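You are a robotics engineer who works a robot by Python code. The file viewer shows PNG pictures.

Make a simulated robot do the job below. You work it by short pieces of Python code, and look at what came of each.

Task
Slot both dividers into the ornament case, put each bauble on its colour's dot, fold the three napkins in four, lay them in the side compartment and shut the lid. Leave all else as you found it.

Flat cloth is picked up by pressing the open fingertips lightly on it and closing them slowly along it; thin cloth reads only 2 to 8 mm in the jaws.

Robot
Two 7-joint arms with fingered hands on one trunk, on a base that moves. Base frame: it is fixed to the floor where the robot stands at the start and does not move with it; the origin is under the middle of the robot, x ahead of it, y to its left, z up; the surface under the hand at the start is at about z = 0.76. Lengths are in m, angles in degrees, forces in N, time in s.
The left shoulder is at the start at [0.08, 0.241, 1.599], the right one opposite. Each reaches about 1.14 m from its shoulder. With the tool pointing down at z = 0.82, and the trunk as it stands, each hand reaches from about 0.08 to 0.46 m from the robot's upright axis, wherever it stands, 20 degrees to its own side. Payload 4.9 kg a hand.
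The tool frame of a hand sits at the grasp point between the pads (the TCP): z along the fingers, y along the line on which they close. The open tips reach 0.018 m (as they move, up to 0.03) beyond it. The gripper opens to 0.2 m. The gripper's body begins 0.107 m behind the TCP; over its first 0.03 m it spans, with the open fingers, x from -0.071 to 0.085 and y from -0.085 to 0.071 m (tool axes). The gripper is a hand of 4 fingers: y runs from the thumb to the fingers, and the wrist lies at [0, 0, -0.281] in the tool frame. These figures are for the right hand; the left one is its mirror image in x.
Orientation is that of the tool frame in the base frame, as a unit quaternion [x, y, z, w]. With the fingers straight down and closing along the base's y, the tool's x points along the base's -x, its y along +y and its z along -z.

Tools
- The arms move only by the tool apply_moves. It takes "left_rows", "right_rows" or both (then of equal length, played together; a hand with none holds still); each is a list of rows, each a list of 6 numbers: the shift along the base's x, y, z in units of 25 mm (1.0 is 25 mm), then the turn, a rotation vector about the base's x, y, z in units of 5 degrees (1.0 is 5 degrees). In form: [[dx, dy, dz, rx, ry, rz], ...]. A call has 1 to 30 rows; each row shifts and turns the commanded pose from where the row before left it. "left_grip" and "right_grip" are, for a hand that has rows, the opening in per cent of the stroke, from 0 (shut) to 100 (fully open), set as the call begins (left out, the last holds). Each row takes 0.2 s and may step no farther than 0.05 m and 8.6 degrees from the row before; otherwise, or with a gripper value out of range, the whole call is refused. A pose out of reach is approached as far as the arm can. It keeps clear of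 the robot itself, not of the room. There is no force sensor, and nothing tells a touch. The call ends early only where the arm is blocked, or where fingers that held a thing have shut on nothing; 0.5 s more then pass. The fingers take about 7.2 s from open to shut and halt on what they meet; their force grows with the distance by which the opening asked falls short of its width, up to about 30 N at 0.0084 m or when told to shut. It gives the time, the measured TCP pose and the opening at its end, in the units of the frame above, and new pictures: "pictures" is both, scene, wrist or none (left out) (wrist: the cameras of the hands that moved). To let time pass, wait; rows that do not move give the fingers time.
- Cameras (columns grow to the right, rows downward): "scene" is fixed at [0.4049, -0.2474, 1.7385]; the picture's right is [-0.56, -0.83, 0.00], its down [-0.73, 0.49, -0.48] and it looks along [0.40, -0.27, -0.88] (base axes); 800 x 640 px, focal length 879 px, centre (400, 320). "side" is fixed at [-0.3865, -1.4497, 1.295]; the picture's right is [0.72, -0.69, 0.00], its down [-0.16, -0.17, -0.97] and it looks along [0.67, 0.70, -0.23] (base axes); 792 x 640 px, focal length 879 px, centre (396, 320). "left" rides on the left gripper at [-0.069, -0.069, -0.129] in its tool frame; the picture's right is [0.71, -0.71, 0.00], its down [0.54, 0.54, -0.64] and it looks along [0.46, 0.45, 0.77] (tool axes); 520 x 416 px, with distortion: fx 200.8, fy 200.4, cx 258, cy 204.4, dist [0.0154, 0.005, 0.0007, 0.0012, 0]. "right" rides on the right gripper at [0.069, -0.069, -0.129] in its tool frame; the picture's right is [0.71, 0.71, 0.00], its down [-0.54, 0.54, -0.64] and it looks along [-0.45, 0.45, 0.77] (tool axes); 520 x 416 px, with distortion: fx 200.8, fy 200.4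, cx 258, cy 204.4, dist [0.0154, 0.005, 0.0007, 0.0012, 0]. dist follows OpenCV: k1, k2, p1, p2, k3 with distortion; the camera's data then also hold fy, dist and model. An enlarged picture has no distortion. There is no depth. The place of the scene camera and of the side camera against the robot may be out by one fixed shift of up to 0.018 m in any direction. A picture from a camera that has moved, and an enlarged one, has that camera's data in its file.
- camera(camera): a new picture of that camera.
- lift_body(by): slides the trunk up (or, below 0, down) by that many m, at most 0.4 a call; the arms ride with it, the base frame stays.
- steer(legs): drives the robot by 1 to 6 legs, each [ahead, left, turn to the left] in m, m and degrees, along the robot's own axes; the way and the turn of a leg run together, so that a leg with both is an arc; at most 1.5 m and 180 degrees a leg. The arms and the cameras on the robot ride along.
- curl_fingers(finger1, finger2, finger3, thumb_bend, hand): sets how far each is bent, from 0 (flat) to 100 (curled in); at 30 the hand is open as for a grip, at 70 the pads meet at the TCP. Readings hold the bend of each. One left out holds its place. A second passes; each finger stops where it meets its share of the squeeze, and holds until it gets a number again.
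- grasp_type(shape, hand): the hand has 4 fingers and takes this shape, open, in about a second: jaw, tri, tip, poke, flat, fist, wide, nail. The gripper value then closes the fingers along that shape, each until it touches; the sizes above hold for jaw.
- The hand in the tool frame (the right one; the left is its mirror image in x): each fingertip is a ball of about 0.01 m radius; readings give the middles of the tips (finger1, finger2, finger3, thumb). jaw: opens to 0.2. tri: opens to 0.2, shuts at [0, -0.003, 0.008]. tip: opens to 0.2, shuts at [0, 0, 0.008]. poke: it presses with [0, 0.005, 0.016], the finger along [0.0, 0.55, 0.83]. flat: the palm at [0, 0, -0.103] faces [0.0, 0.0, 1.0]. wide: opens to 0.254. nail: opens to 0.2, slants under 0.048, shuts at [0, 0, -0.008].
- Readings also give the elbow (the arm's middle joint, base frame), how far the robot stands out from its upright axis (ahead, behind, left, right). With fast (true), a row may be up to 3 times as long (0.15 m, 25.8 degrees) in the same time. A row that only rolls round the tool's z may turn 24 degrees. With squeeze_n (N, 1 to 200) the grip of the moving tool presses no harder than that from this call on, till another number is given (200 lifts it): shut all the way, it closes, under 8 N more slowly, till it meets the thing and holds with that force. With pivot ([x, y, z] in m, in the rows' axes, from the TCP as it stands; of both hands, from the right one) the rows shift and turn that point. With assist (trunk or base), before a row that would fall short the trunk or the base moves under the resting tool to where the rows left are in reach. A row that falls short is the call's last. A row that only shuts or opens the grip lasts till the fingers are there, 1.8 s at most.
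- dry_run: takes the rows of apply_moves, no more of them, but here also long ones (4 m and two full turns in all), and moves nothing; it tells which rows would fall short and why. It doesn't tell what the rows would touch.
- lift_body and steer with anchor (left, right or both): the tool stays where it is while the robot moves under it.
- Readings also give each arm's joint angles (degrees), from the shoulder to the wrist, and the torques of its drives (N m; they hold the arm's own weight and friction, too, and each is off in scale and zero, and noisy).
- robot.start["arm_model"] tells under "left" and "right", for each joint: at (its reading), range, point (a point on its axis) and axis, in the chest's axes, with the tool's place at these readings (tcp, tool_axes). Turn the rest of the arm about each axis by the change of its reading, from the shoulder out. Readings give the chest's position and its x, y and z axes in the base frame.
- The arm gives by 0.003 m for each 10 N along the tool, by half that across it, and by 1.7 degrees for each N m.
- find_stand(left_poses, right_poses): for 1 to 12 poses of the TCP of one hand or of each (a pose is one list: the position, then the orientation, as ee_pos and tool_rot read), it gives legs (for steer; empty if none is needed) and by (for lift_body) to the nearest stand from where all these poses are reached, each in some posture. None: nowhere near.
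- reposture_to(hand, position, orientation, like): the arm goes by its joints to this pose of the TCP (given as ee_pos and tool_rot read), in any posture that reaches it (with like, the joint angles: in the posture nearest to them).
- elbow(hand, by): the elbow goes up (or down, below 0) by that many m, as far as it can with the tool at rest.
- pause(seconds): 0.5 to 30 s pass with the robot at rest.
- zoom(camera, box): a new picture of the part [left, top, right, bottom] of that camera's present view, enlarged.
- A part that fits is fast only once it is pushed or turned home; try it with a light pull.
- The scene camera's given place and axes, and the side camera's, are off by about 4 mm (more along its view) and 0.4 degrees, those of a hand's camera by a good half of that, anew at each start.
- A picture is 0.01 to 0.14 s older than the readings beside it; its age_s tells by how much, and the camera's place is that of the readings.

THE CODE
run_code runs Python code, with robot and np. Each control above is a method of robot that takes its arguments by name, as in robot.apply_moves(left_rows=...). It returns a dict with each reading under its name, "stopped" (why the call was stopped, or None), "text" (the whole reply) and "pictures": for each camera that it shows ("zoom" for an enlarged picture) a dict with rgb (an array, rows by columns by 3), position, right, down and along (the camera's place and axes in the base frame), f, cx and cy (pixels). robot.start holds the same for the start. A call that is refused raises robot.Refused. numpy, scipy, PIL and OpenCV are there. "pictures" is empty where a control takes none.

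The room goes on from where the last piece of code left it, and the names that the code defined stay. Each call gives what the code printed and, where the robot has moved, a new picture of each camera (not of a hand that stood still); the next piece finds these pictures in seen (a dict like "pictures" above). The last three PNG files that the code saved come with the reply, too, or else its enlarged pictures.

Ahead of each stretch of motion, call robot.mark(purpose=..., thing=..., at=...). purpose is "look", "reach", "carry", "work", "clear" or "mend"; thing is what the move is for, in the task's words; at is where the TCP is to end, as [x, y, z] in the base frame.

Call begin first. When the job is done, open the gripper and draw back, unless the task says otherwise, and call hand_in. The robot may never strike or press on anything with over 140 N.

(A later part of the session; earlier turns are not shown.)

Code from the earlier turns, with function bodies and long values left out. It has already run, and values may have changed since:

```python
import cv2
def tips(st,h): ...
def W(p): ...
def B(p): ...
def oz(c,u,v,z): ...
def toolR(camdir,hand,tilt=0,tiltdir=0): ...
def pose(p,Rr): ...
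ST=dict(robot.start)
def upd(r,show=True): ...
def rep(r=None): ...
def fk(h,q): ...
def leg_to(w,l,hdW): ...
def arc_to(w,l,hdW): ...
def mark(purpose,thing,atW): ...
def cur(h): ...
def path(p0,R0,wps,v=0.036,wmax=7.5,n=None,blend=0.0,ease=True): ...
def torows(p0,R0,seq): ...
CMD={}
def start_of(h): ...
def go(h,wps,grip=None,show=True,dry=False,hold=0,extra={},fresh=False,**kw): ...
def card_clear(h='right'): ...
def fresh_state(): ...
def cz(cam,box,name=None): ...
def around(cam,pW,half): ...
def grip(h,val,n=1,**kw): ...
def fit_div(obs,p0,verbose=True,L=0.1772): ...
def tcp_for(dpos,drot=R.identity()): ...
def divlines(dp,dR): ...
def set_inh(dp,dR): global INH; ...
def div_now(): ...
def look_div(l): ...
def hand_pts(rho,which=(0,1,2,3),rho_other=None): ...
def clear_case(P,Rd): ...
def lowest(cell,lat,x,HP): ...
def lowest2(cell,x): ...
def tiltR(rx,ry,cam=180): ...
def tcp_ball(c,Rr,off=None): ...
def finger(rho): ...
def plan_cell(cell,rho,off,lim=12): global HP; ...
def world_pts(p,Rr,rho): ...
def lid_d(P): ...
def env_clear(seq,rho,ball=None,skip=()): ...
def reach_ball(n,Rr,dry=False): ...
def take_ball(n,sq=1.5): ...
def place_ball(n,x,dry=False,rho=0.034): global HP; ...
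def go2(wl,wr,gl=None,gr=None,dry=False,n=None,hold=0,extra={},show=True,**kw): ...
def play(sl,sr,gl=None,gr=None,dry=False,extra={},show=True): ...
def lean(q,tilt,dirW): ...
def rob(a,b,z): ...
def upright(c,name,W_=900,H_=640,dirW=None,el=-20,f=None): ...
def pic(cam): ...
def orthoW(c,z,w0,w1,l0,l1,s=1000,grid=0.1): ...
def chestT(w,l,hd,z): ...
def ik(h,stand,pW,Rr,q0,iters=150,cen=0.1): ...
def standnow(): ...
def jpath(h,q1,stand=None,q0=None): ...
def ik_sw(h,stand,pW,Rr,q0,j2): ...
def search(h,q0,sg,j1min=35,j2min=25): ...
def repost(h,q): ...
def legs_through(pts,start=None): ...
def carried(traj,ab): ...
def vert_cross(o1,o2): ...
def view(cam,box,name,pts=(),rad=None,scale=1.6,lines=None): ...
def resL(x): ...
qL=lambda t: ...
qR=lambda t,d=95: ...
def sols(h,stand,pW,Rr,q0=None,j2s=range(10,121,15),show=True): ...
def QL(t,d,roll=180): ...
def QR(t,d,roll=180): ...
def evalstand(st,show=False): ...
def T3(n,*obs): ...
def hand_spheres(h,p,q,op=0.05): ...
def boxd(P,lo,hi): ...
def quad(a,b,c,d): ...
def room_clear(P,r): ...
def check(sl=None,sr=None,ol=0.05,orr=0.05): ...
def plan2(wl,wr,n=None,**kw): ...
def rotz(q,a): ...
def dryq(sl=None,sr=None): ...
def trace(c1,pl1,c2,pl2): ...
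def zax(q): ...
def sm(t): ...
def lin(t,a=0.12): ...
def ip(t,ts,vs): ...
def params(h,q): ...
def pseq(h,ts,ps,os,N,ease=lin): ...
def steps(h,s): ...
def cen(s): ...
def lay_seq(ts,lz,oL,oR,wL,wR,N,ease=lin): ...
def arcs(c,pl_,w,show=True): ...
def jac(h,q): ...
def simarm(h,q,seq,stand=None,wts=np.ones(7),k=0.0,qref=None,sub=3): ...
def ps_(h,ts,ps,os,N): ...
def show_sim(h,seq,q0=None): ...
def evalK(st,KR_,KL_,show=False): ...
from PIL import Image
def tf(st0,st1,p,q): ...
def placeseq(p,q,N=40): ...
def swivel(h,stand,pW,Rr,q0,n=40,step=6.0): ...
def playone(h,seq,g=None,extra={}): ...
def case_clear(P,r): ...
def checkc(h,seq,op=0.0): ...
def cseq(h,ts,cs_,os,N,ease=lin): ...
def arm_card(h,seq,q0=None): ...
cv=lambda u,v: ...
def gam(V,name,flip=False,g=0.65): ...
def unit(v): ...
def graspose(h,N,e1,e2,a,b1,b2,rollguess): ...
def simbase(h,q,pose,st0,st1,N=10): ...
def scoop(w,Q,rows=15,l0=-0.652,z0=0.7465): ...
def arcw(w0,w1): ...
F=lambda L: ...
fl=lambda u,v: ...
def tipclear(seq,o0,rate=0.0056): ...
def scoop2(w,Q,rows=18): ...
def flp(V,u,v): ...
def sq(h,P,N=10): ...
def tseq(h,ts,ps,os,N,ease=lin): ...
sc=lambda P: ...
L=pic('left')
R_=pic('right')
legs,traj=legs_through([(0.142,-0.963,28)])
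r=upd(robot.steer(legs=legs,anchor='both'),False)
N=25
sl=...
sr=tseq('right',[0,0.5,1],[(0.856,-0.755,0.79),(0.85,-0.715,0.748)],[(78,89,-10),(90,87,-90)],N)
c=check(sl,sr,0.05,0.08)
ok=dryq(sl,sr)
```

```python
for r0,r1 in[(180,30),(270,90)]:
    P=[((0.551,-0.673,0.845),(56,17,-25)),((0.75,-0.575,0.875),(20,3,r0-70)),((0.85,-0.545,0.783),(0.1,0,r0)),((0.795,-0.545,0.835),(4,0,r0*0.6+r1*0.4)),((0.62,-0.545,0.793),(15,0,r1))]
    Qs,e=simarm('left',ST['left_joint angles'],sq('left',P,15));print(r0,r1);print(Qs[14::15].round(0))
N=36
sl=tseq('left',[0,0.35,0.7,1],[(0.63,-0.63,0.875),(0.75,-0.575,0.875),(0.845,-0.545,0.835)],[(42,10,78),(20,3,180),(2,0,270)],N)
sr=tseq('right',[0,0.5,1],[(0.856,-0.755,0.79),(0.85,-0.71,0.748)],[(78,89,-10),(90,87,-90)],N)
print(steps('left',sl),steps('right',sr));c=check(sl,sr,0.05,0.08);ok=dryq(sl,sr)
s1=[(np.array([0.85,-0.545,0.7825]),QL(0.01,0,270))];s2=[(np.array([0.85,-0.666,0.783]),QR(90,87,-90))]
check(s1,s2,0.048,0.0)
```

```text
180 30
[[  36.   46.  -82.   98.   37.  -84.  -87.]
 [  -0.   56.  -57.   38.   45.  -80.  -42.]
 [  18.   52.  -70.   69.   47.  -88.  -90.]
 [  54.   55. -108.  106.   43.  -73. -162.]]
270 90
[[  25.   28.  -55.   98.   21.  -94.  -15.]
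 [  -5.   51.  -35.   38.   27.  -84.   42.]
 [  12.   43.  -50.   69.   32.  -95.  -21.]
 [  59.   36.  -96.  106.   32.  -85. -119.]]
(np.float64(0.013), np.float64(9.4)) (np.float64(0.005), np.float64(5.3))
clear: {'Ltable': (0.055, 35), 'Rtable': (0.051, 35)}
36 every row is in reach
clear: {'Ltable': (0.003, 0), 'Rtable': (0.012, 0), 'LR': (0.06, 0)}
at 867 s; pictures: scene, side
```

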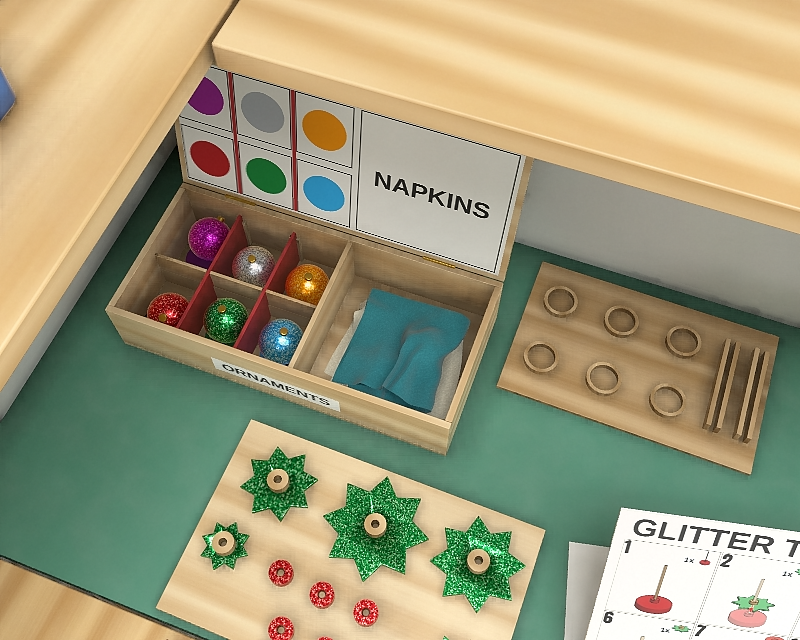

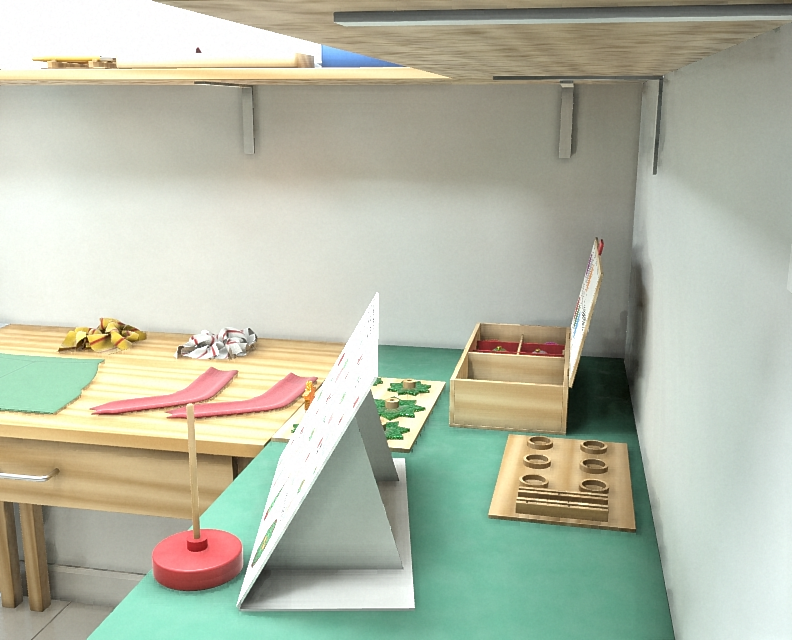

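```python
N=40
sl=tseq('left',[0,0.35,0.7,1],[(0.63,-0.63,0.875),(0.75,-0.575,0.875),(0.845,-0.545,0.835)],[(42,10,78),(20,3,182),(2,0,270)],N)
sr=tseq('right',[0,0.5,1],[(0.856,-0.755,0.79),(0.85,-0.71,0.748)],[(78,89,-10),(90,87,-90)],N)
print(steps('left',sl),steps('right',sr))
if steps('left',sl)[1]<8.55:
    mark('reach','red napkin',(0.85,-0.652,0.7465))
    play(sl,sr,gl=24,gr=40)
    L=pic('left');R_=pic('right')
    Vl=view('left',[150,60,370,236],'a.png',scale=1.8);gam(Vl,'a.png',g=0.7)
    Vr=view('right',[170,110,350,254],'b.png',scale=1.8);gam(Vr,'b.png',g=0.7)
    Image.fromarray(orthoW(L,0.768,0.70,0.93,-0.70,-0.47,s=3000,grid=0.05)).save('c.png')
```

```text
(np.float64(0.011), np.float64(8.2)) (np.float64(0.005), np.float64(4.8))
ok t 877.2 chest 1.3935
  left tcp [ 0.8452 -0.5459  0.8347] err mm [ 0.2 -0.9 -0.3] rot 0.1 grip 0.0475 elbow [ 0.415 -0.566  1.111] q [-0.7, 46.6, -34.1, 55.7, 24.0, -94.0, 44.8]
  right tcp [ 0.8509 -0.7102  0.7477] err mm [ 0.9 -0.2 -0.3] rot 0.1 grip 0.0798 elbow [ 0.497 -1.074  0.982] q [7.2, 18.3, 10.5, 43.9, 94.2, -75.7, 105.7]
at 877 s; pictures: scene, right, left, side, a.png, b.png, c.png
```

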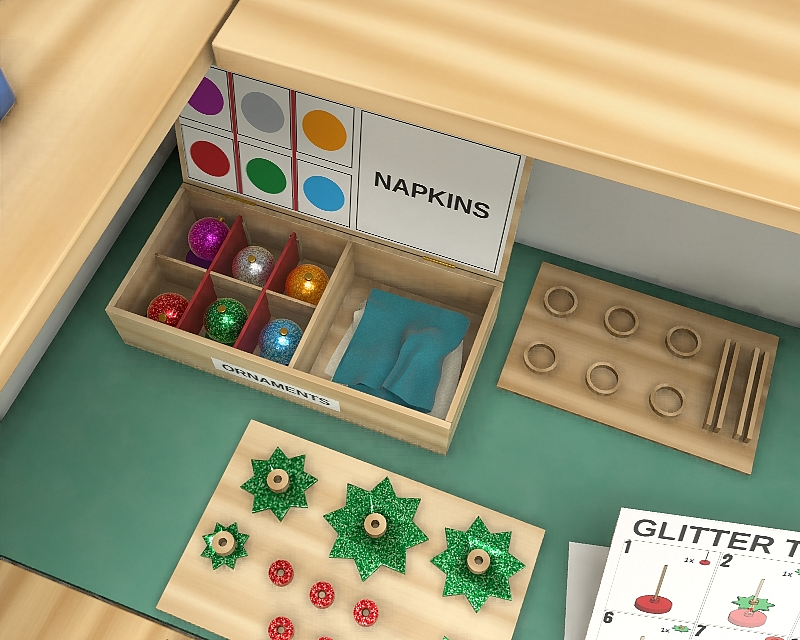

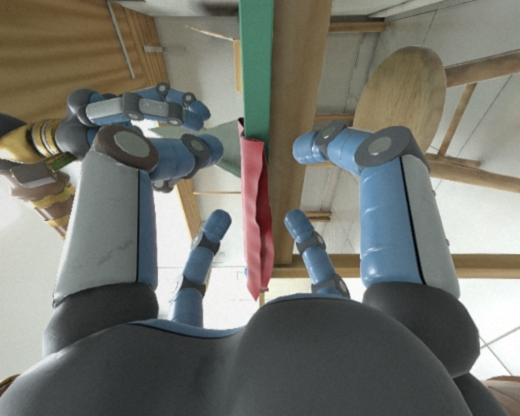

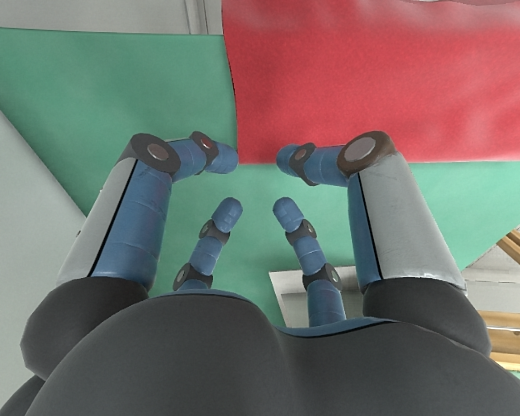

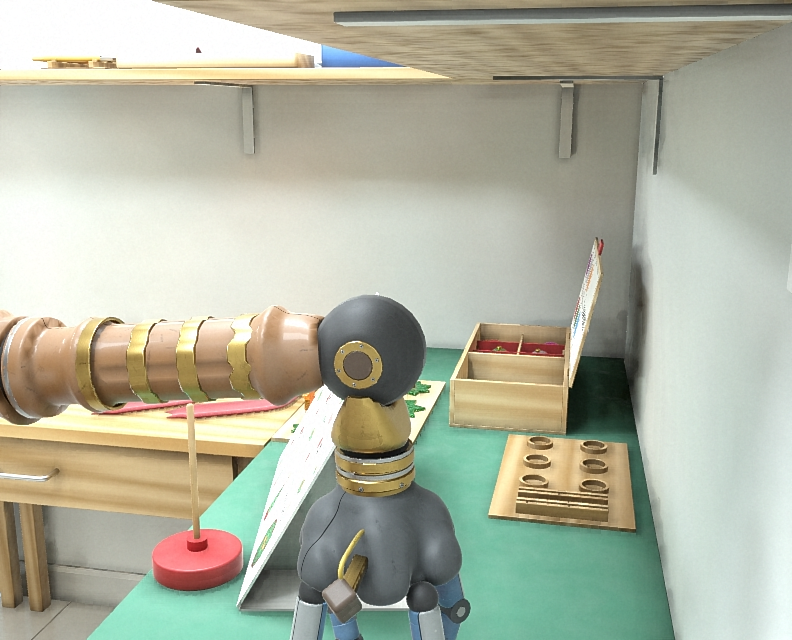

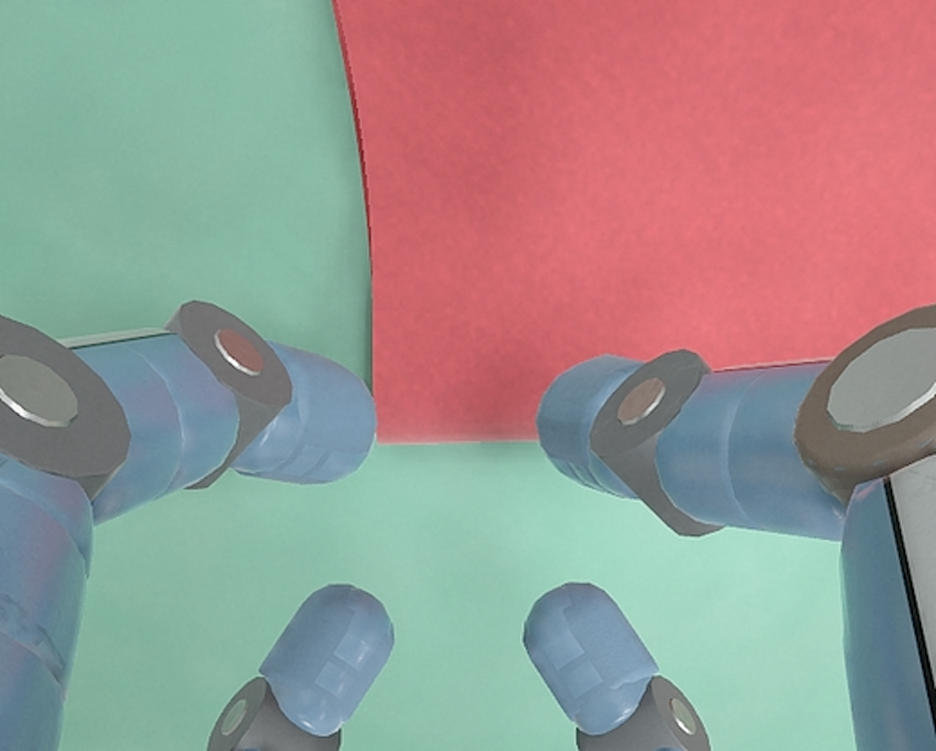

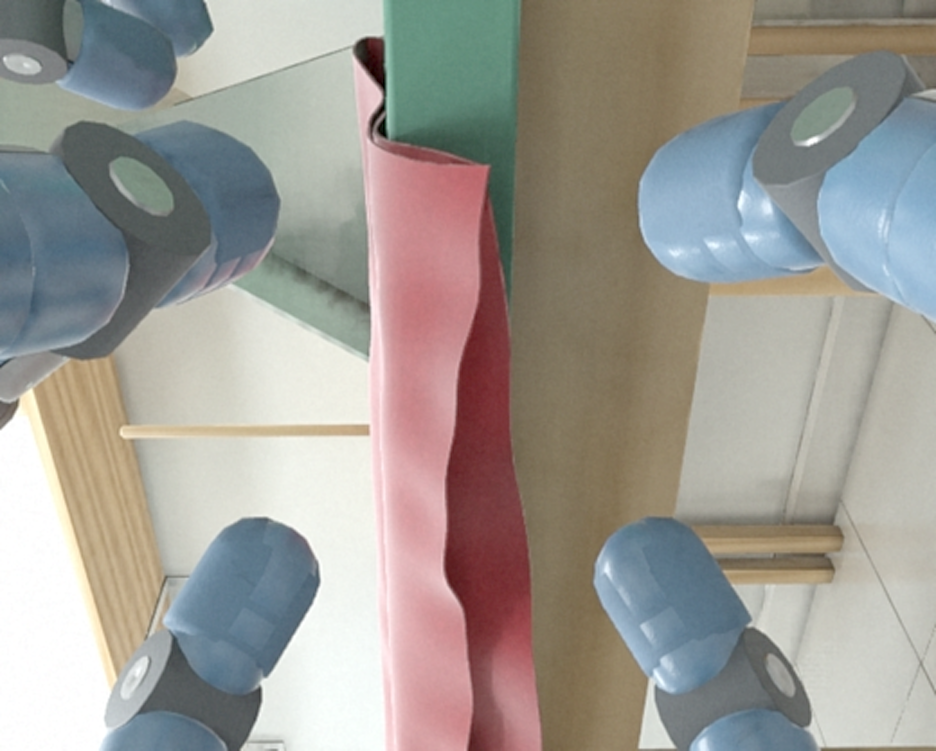

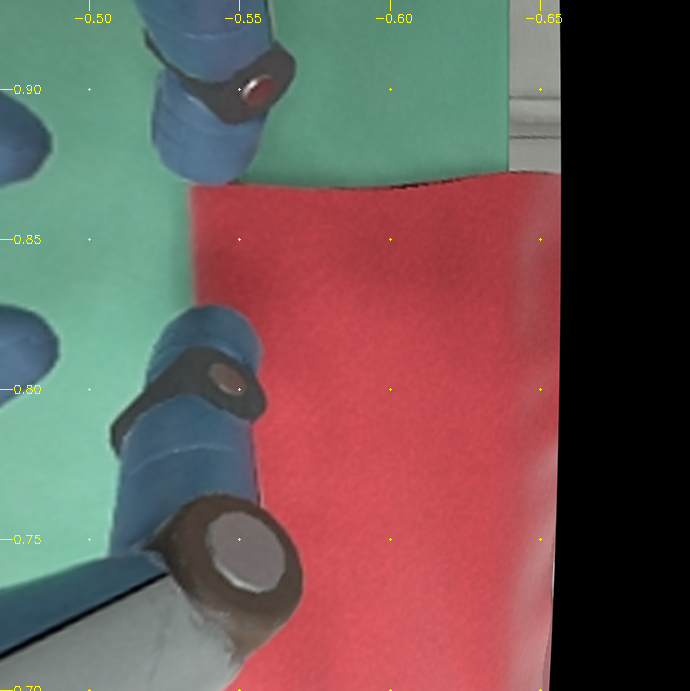

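```python
Qs_=QR(90,87,-90);w=0.849
p=start_of('right')[0];p0=np.array([w,-0.6555,0.7465])
sr=[(p+(p0-p)*k,Qs_) for k in(0.3,0.62,0.88,1)]
pl=start_of('left')[0];pl0=np.array([0.847,-0.544,0.80])
sl=[(pl+(pl0-pl)*k,QL(max(2*(1-k),0.01),0,270)) for k in(0.3,0.62,0.88,1)]
play(sl,sr)
ts=np.array([0,4,7.7,13,15])/15
ps=[p0,(w,-0.6575,0.7505),(w,-0.6635,0.7535),(w,-0.6675,0.761),(w,-0.6675,0.763)]
s2=[(ip(i/15,ts,ps),Qs_) for i in range(1,16)]
print(tipclear(s2,0.08))
playone('right',s2,g=0,extra=dict(squeeze_n=12))
print(W(tips(ST,'right')).round(4))
Vr=view('right',[200,125,320,221],'b.png',scale=1.8);gam(Vr,'b.png',g=0.7)
Vl=view('left',[140,0,380,192],'a.png',scale=1.8);gam(Vl,'a.png',g=0.7)
```

```text
ok t 878.5 chest 1.3935
  left tcp [ 0.8477 -0.5443  0.8001] err mm [ 0.7 -0.3  0.1] rot 0.2 grip 0.0475 elbow [ 0.429 -0.576  1.123] q [-3.2, 48.5, -33.6, 46.6, 24.5, -89.5, 43.3]
  right tcp [ 0.8498 -0.6556  0.7465] err mm [ 0.8 -0.1  0. ] rot 0.1 grip 0.0798 elbow [ 0.514 -1.049  0.994] q [2.3, 21.8, 10.6, 38.3, 96.9, -71.3, 102.7]
[(0.074, 0.0135, 0.0117), (0.069, 0.0107, 0.0109), (0.063, 0.0081, 0.0102), (0.058, 0.0058, 0.0094), (0.052, 0.0042, 0.0089), (0.046, 0.0036, 0.0088), (0.041, 0.0037, 0.009), (0.035, 0.0041, 0.0092), (0.03, 0.0049, 0.0095), (0.024, 0.0059, 0.01), (0.018, 0.0067, 0.0104), (0.013, 0.0073, 0.0107), (0.007, 0.0075, 0.0105), (0.002, 0.0075, 0.0101), (0.002, 0.0075, 0.0106)]
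ok t 882.0 right tcp [ 0.8497 -0.6675  0.7628] err mm [ 0.7 -0.  -0.2] grip 0.0 elbow [ 0.496 -1.059  0.983] q [2.8, 18.7, 10.3, 45.8, 95.7, -71.4, 107.4] chest 1.3935
[[ 0.8567 -0.6582  0.7503]
 [ 0.8357 -0.6614  0.7497]
 [ 0.8434 -0.6564  0.7666]
 [ 0.8563 -0.6573  0.7681]]
at 884 s; pictures: scene, right, left, side, b.png, a.png
```

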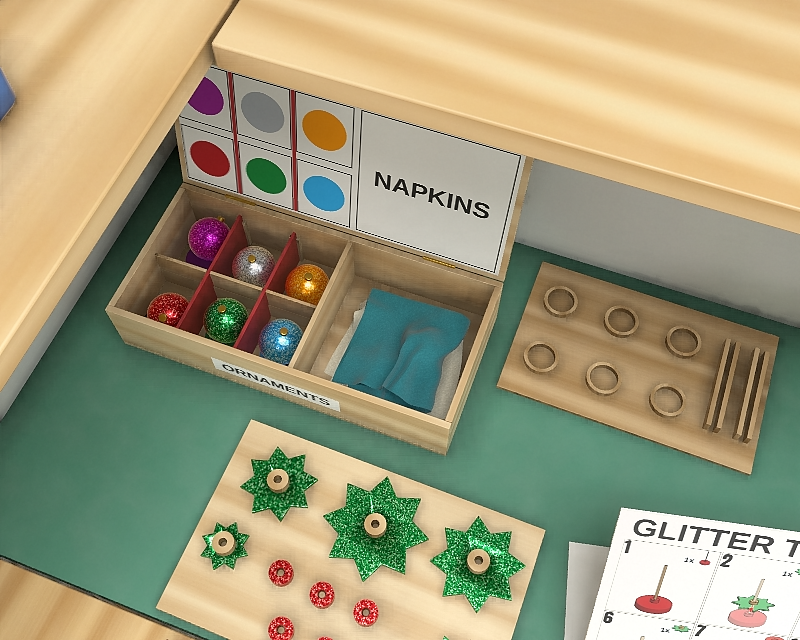

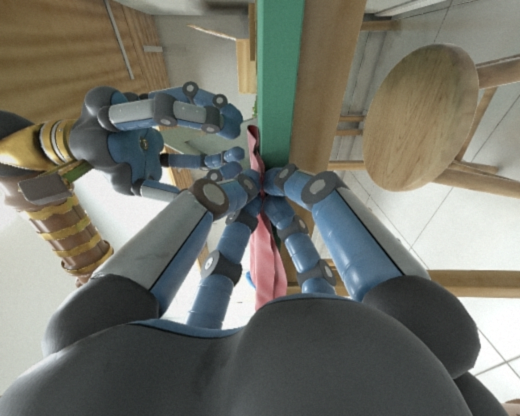

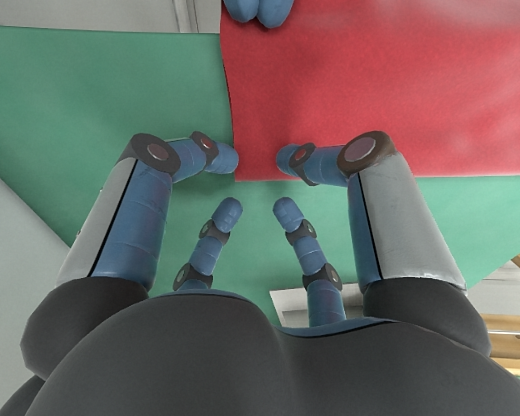

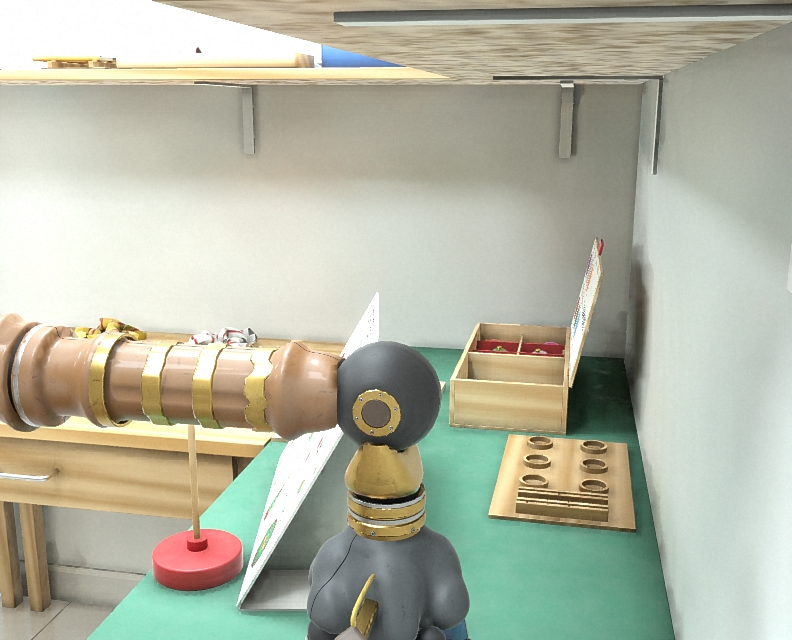

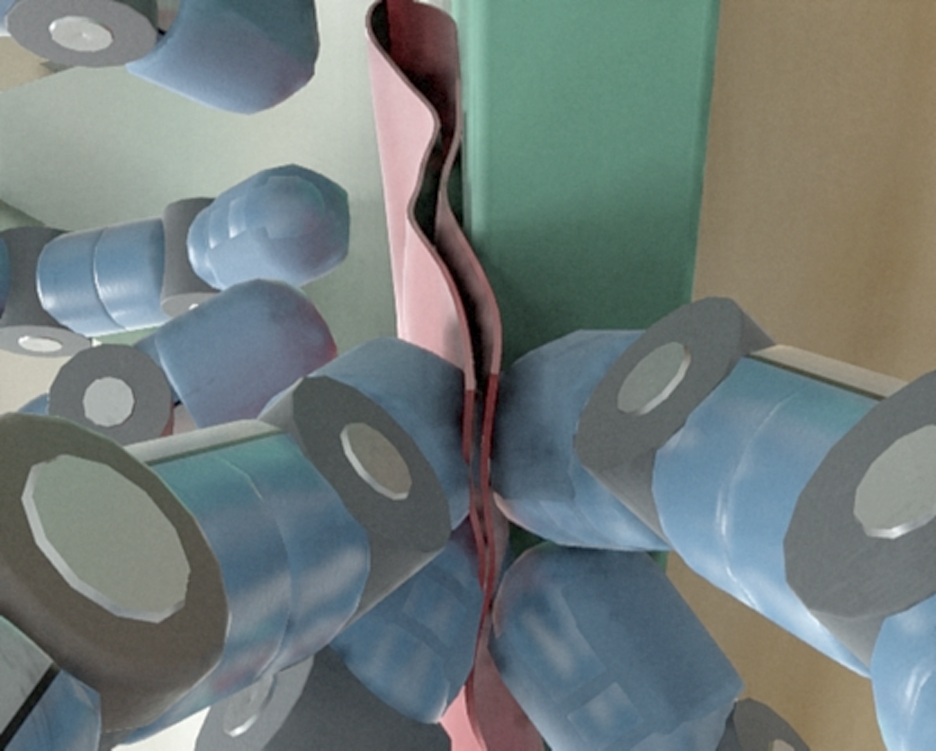

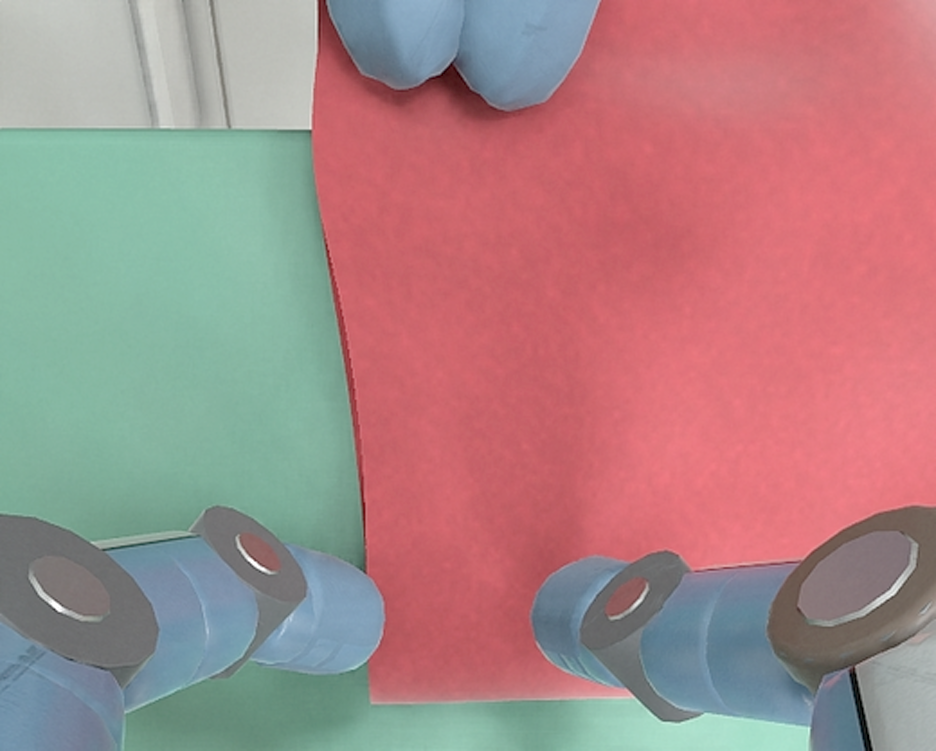

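```python
p=start_of('right')[0];p1=np.array([w,-0.663,0.783]);pl=start_of('left')[0];pl1=np.array([0.845,-0.544,0.7828])
ks=(0.35,0.7,0.92,1)
mark('reach','red napkin',pl1)
play([(pl+(pl1-pl)*k,QL(0.01,0,270)) for k in ks],[(p+(p1-p)*k,Qs_) for k in ks])
print(W(tips(ST,'left')).round(4))
grip('left',0,n=8,squeeze_n=12)
print(W(tips(ST,'left')).round(4))
Vr=view('right',[185,85,335,205],'b.png',scale=1.8);gam(Vr,'b.png',g=0.7)
Vl=view('left',[180,95,340,223],'a.png',scale=1.8);gam(Vl,'a.png',g=0.7)
```

```text
ok t 885.3 chest 1.3935
  left tcp [ 0.8449 -0.5448  0.7819] err mm [-0.1 -0.8 -0.9] rot 0.2 grip 0.0475 elbow [ 0.429 -0.58   1.121] q [-3.7, 48.1, -33.5, 44.5, 24.3, -87.3, 42.8]
  right tcp [ 0.8492 -0.6631  0.7827] err mm [ 0.2 -0.1 -0.3] rot 0.1 grip 0.0 elbow [ 0.482 -1.063  0.977] q [2.0, 16.8, 9.9, 51.8, 95.1, -70.2, 111.7]
[[ 0.8695 -0.5683  0.7738]
 [ 0.8686 -0.5208  0.7737]
 [ 0.8212 -0.5218  0.7732]
 [ 0.8205 -0.5695  0.7741]]
None t 889.1 tcp [ 0.8454 -0.5444  0.7839] grip 0.0 [66.0, 66.0, 66.0, 70.0] [[-0.0101, -0.0011, 0.0121], [0.0005, 0.0091, 0.0128], [0.0101, -0.0009, 0.0136], [-0.0007, -0.0103, 0.0115]]
[[ 0.8518 -0.5523  0.7718]
 [ 0.8515 -0.5376  0.7711]
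 [ 0.8377 -0.5379  0.7703]
 [ 0.8387 -0.5522  0.7724]]
at 889 s; pictures: scene, right, left, side, b.png, a.png
```

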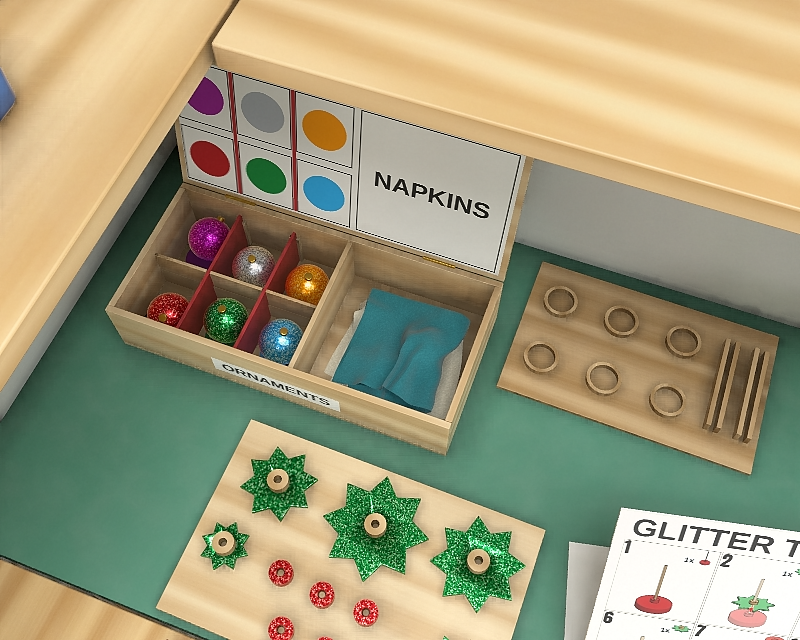

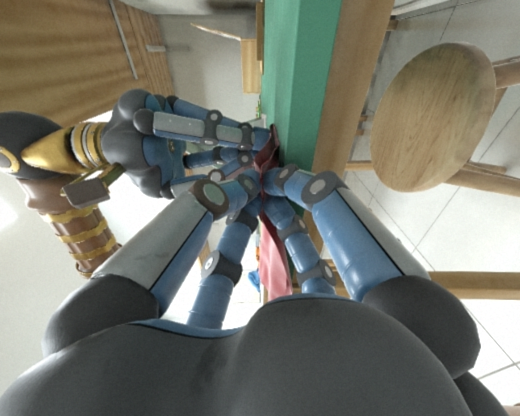

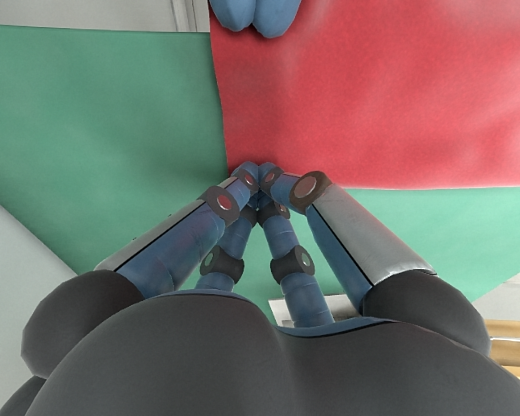

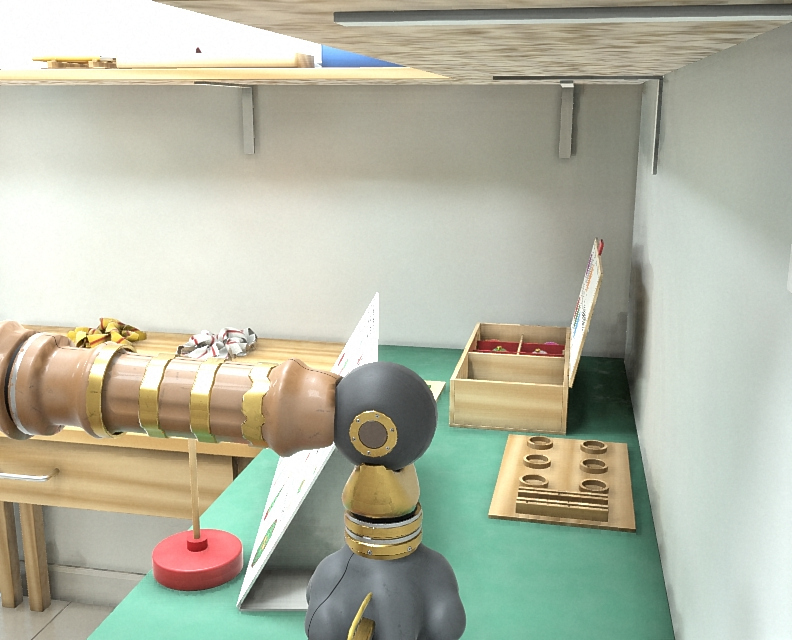

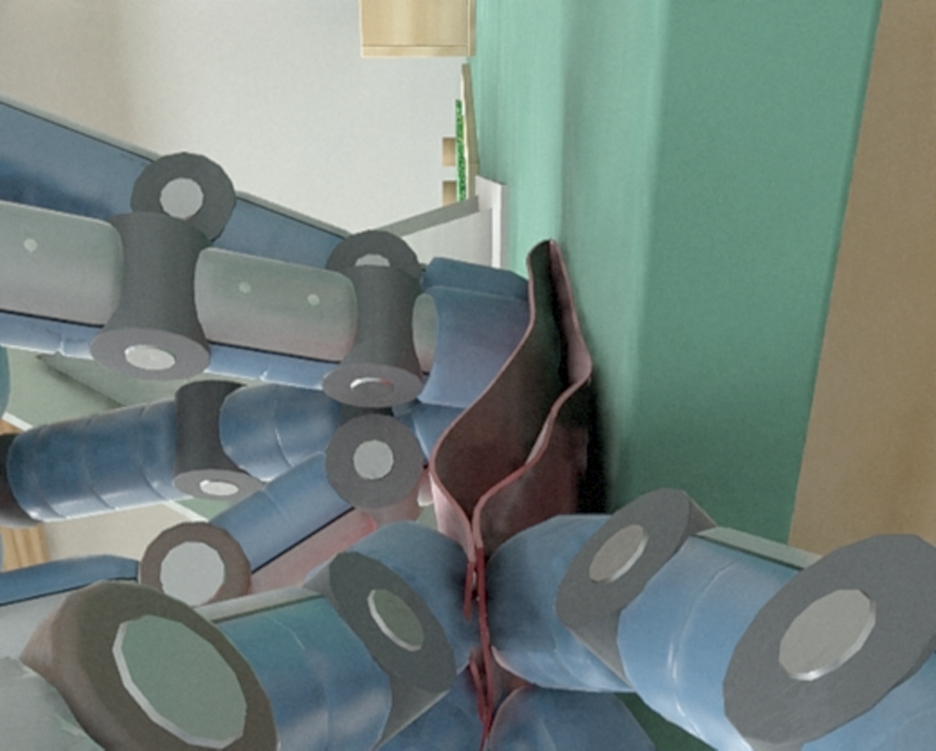

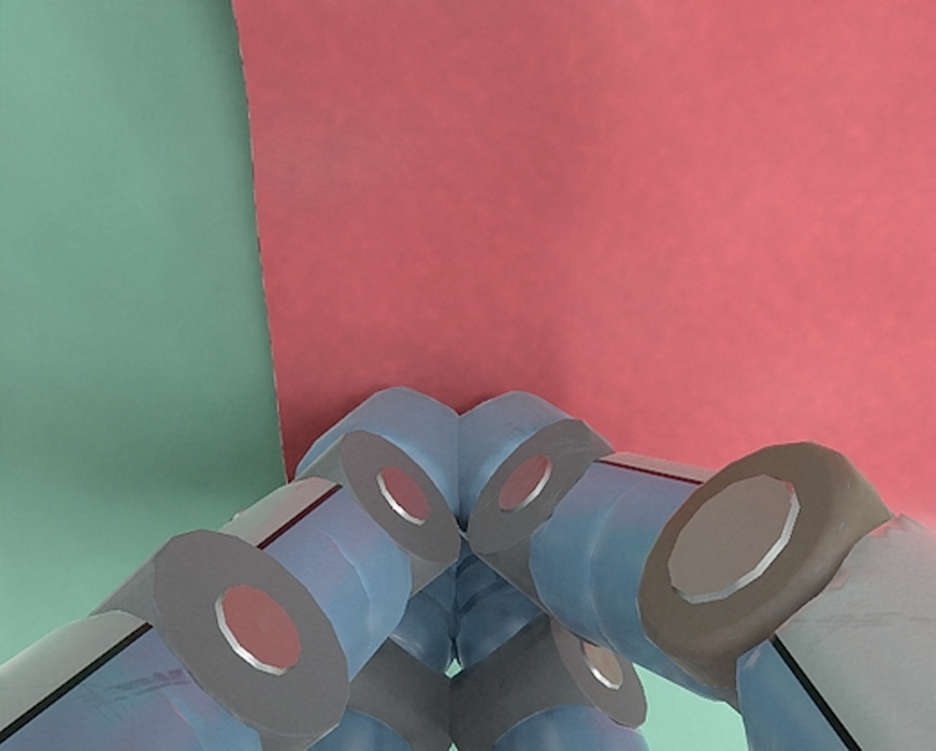

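```python
Qv=QL(0.01,0,270)
mark('mend','red napkin',(0.843,-0.571,0.783))
pl=start_of('left')[0]
ps=[pl,(0.8448,-0.545,0.792),(0.843,-0.553,0.792),(0.843,-0.553,0.789)]
playone('left',[(ip(i/10,[0,0.2,0.8,1],ps),Qv) for i in range(1,11)],g=28)
print(ST['left_fingertips'])
pl=start_of('left')[0];pl1=np.array([0.843,-0.553,0.7812])
playone('left',[(pl+(pl1-pl)*k,Qv) for k in(0.6,0.95,1)])
print(W(tips(ST,'left')).round(4))
Vr=view('right',[215,85,335,181],'b.png',scale=1.8);gam(Vr,'b.png',g=0.7)
Vl=view('left',[180,105,340,233],'a.png',scale=1.8);gam(Vl,'a.png',g=0.7)
```

```text
ok t 891.6 left tcp [ 0.8433 -0.5538  0.7886] err mm [ 0.3 -0.8 -0.4] grip 0.0548 elbow [ 0.426 -0.581  1.116] q [-3.7, 47.4, -33.4, 47.0, 23.9, -88.9, 43.9] chest 1.3935
[[-0.0366, 0.0003, 0.0076], [-0.0001, 0.0369, 0.0091], [0.0386, -0.0006, 0.0078], [0.0, -0.0374, 0.0083]]
ok t 892.3 left tcp [ 0.8436 -0.5535  0.7812] err mm [ 0.6 -0.5  0. ] grip 0.0548 elbow [ 0.427 -0.583  1.117] q [-4.0, 47.4, -33.3, 45.7, 23.9, -87.8, 43.6] chest 1.3935
[[ 0.8698 -0.5791  0.7738]
 [ 0.8697 -0.5274  0.7722]
 [ 0.8158 -0.5267  0.7732]
 [ 0.8172 -0.58    0.7728]]
at 892 s; pictures: scene, left, side, b.png, a.png
```

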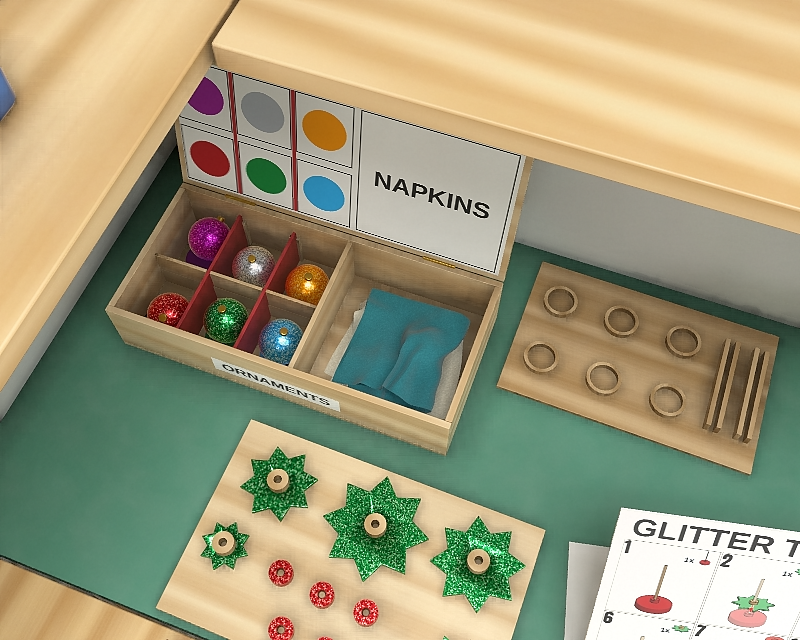

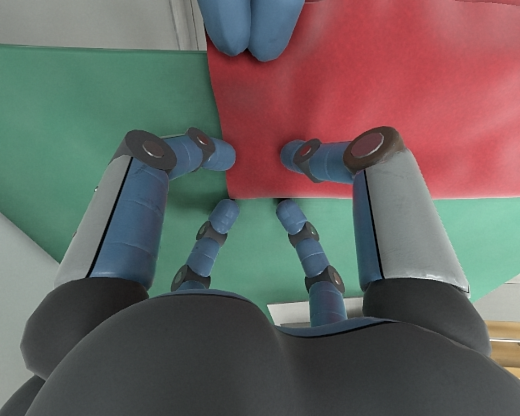

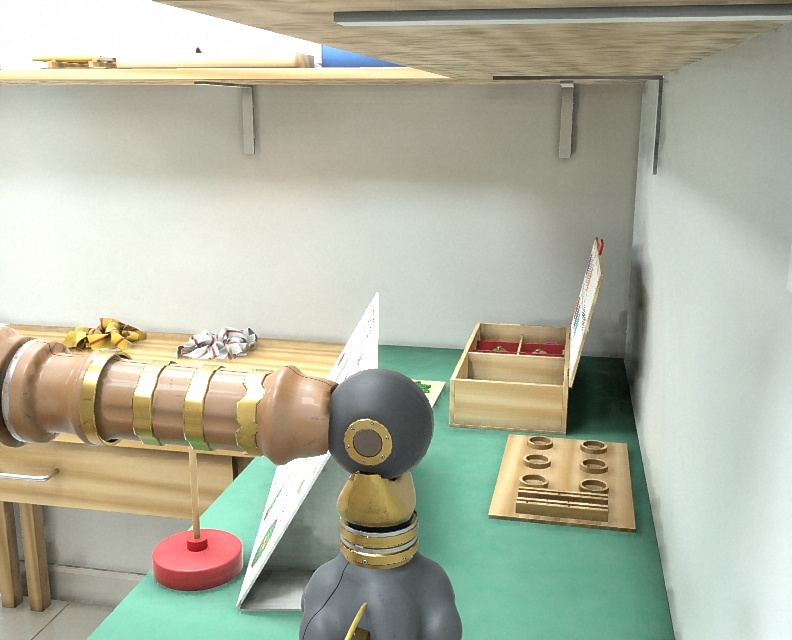

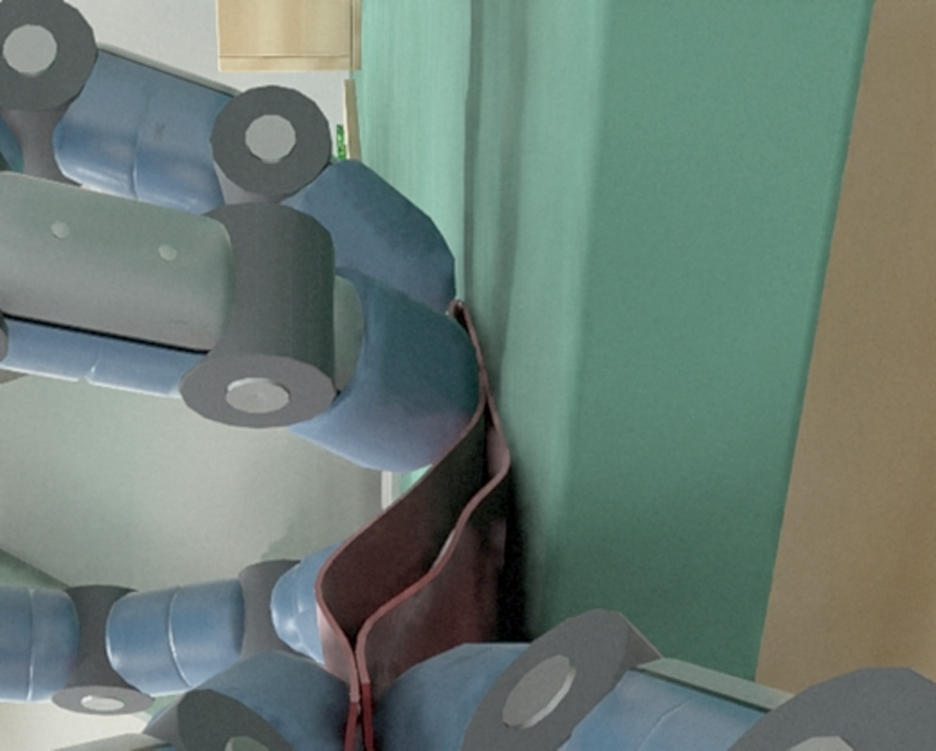

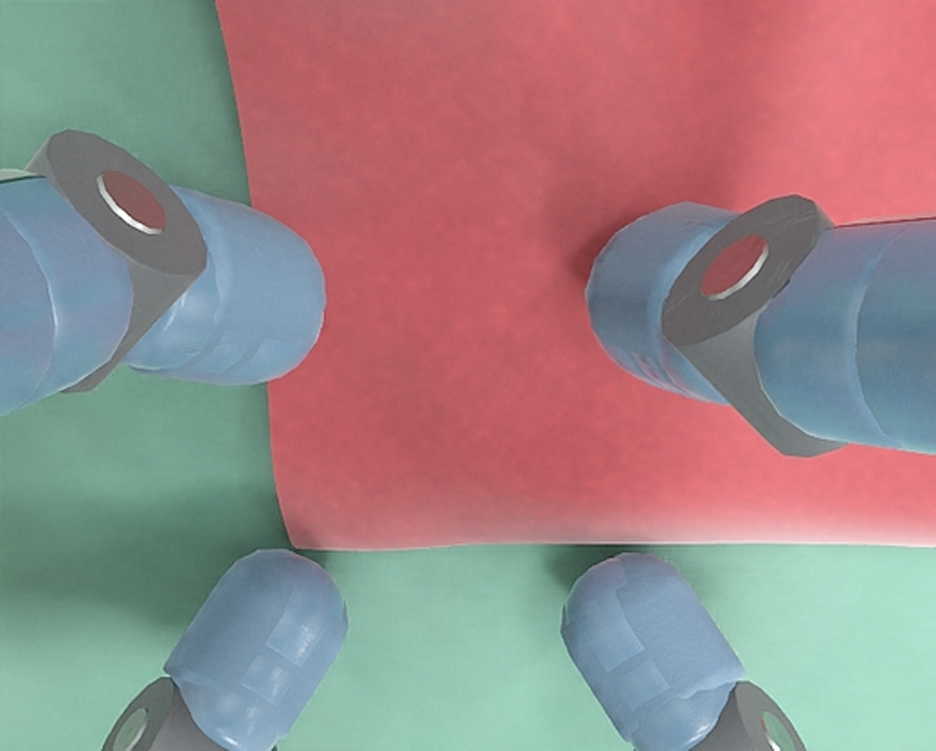

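```python
pl=start_of('left')[0];pl1=np.array([0.843,-0.554,0.7795])
playone('left',[(pl1,Qv)])
ps=[pl1,(0.844,-0.561,0.780),(0.845,-0.565,0.7815),(0.845,-0.565,0.782)]
playone('left',[(ip(i/12,[0,0.5,0.85,1],ps),Qv) for i in range(1,13)],g=0,extra=dict(squeeze_n=12))
print(W(tips(ST,'left')).round(4),ST['left_bend'])
Vr=view('right',[215,85,335,181],'b.png',scale=1.8);gam(Vr,'b.png',g=0.7)
Vl=view('left',[180,105,340,233],'a.png',scale=1.8);gam(Vl,'a.png',g=0.7)
```

```text
ok t 892.9 left tcp [ 0.8434 -0.5548  0.7797] err mm [ 0.4 -0.8  0.2] grip 0.0548 elbow [ 0.427 -0.583  1.117] q [-4.1, 47.4, -33.3, 45.5, 23.9, -87.6, 43.6] chest 1.3935
ok t 895.5 left tcp [ 0.845  -0.5655  0.782 ] err mm [ 0.  -0.5  0. ] grip 0.0 elbow [ 0.429 -0.588  1.116] q [-4.8, 47.3, -33.3, 46.1, 23.7, -88.0, 44.5] chest 1.3935
[[ 0.851  -0.5747  0.7725]
 [ 0.8518 -0.5578  0.7717]
 [ 0.839  -0.5562  0.7722]
 [ 0.8375 -0.5735  0.7729]] [69.0, 68.0, 69.0, 70.0]
at 897 s; pictures: scene, left, side, b.png, a.png
```

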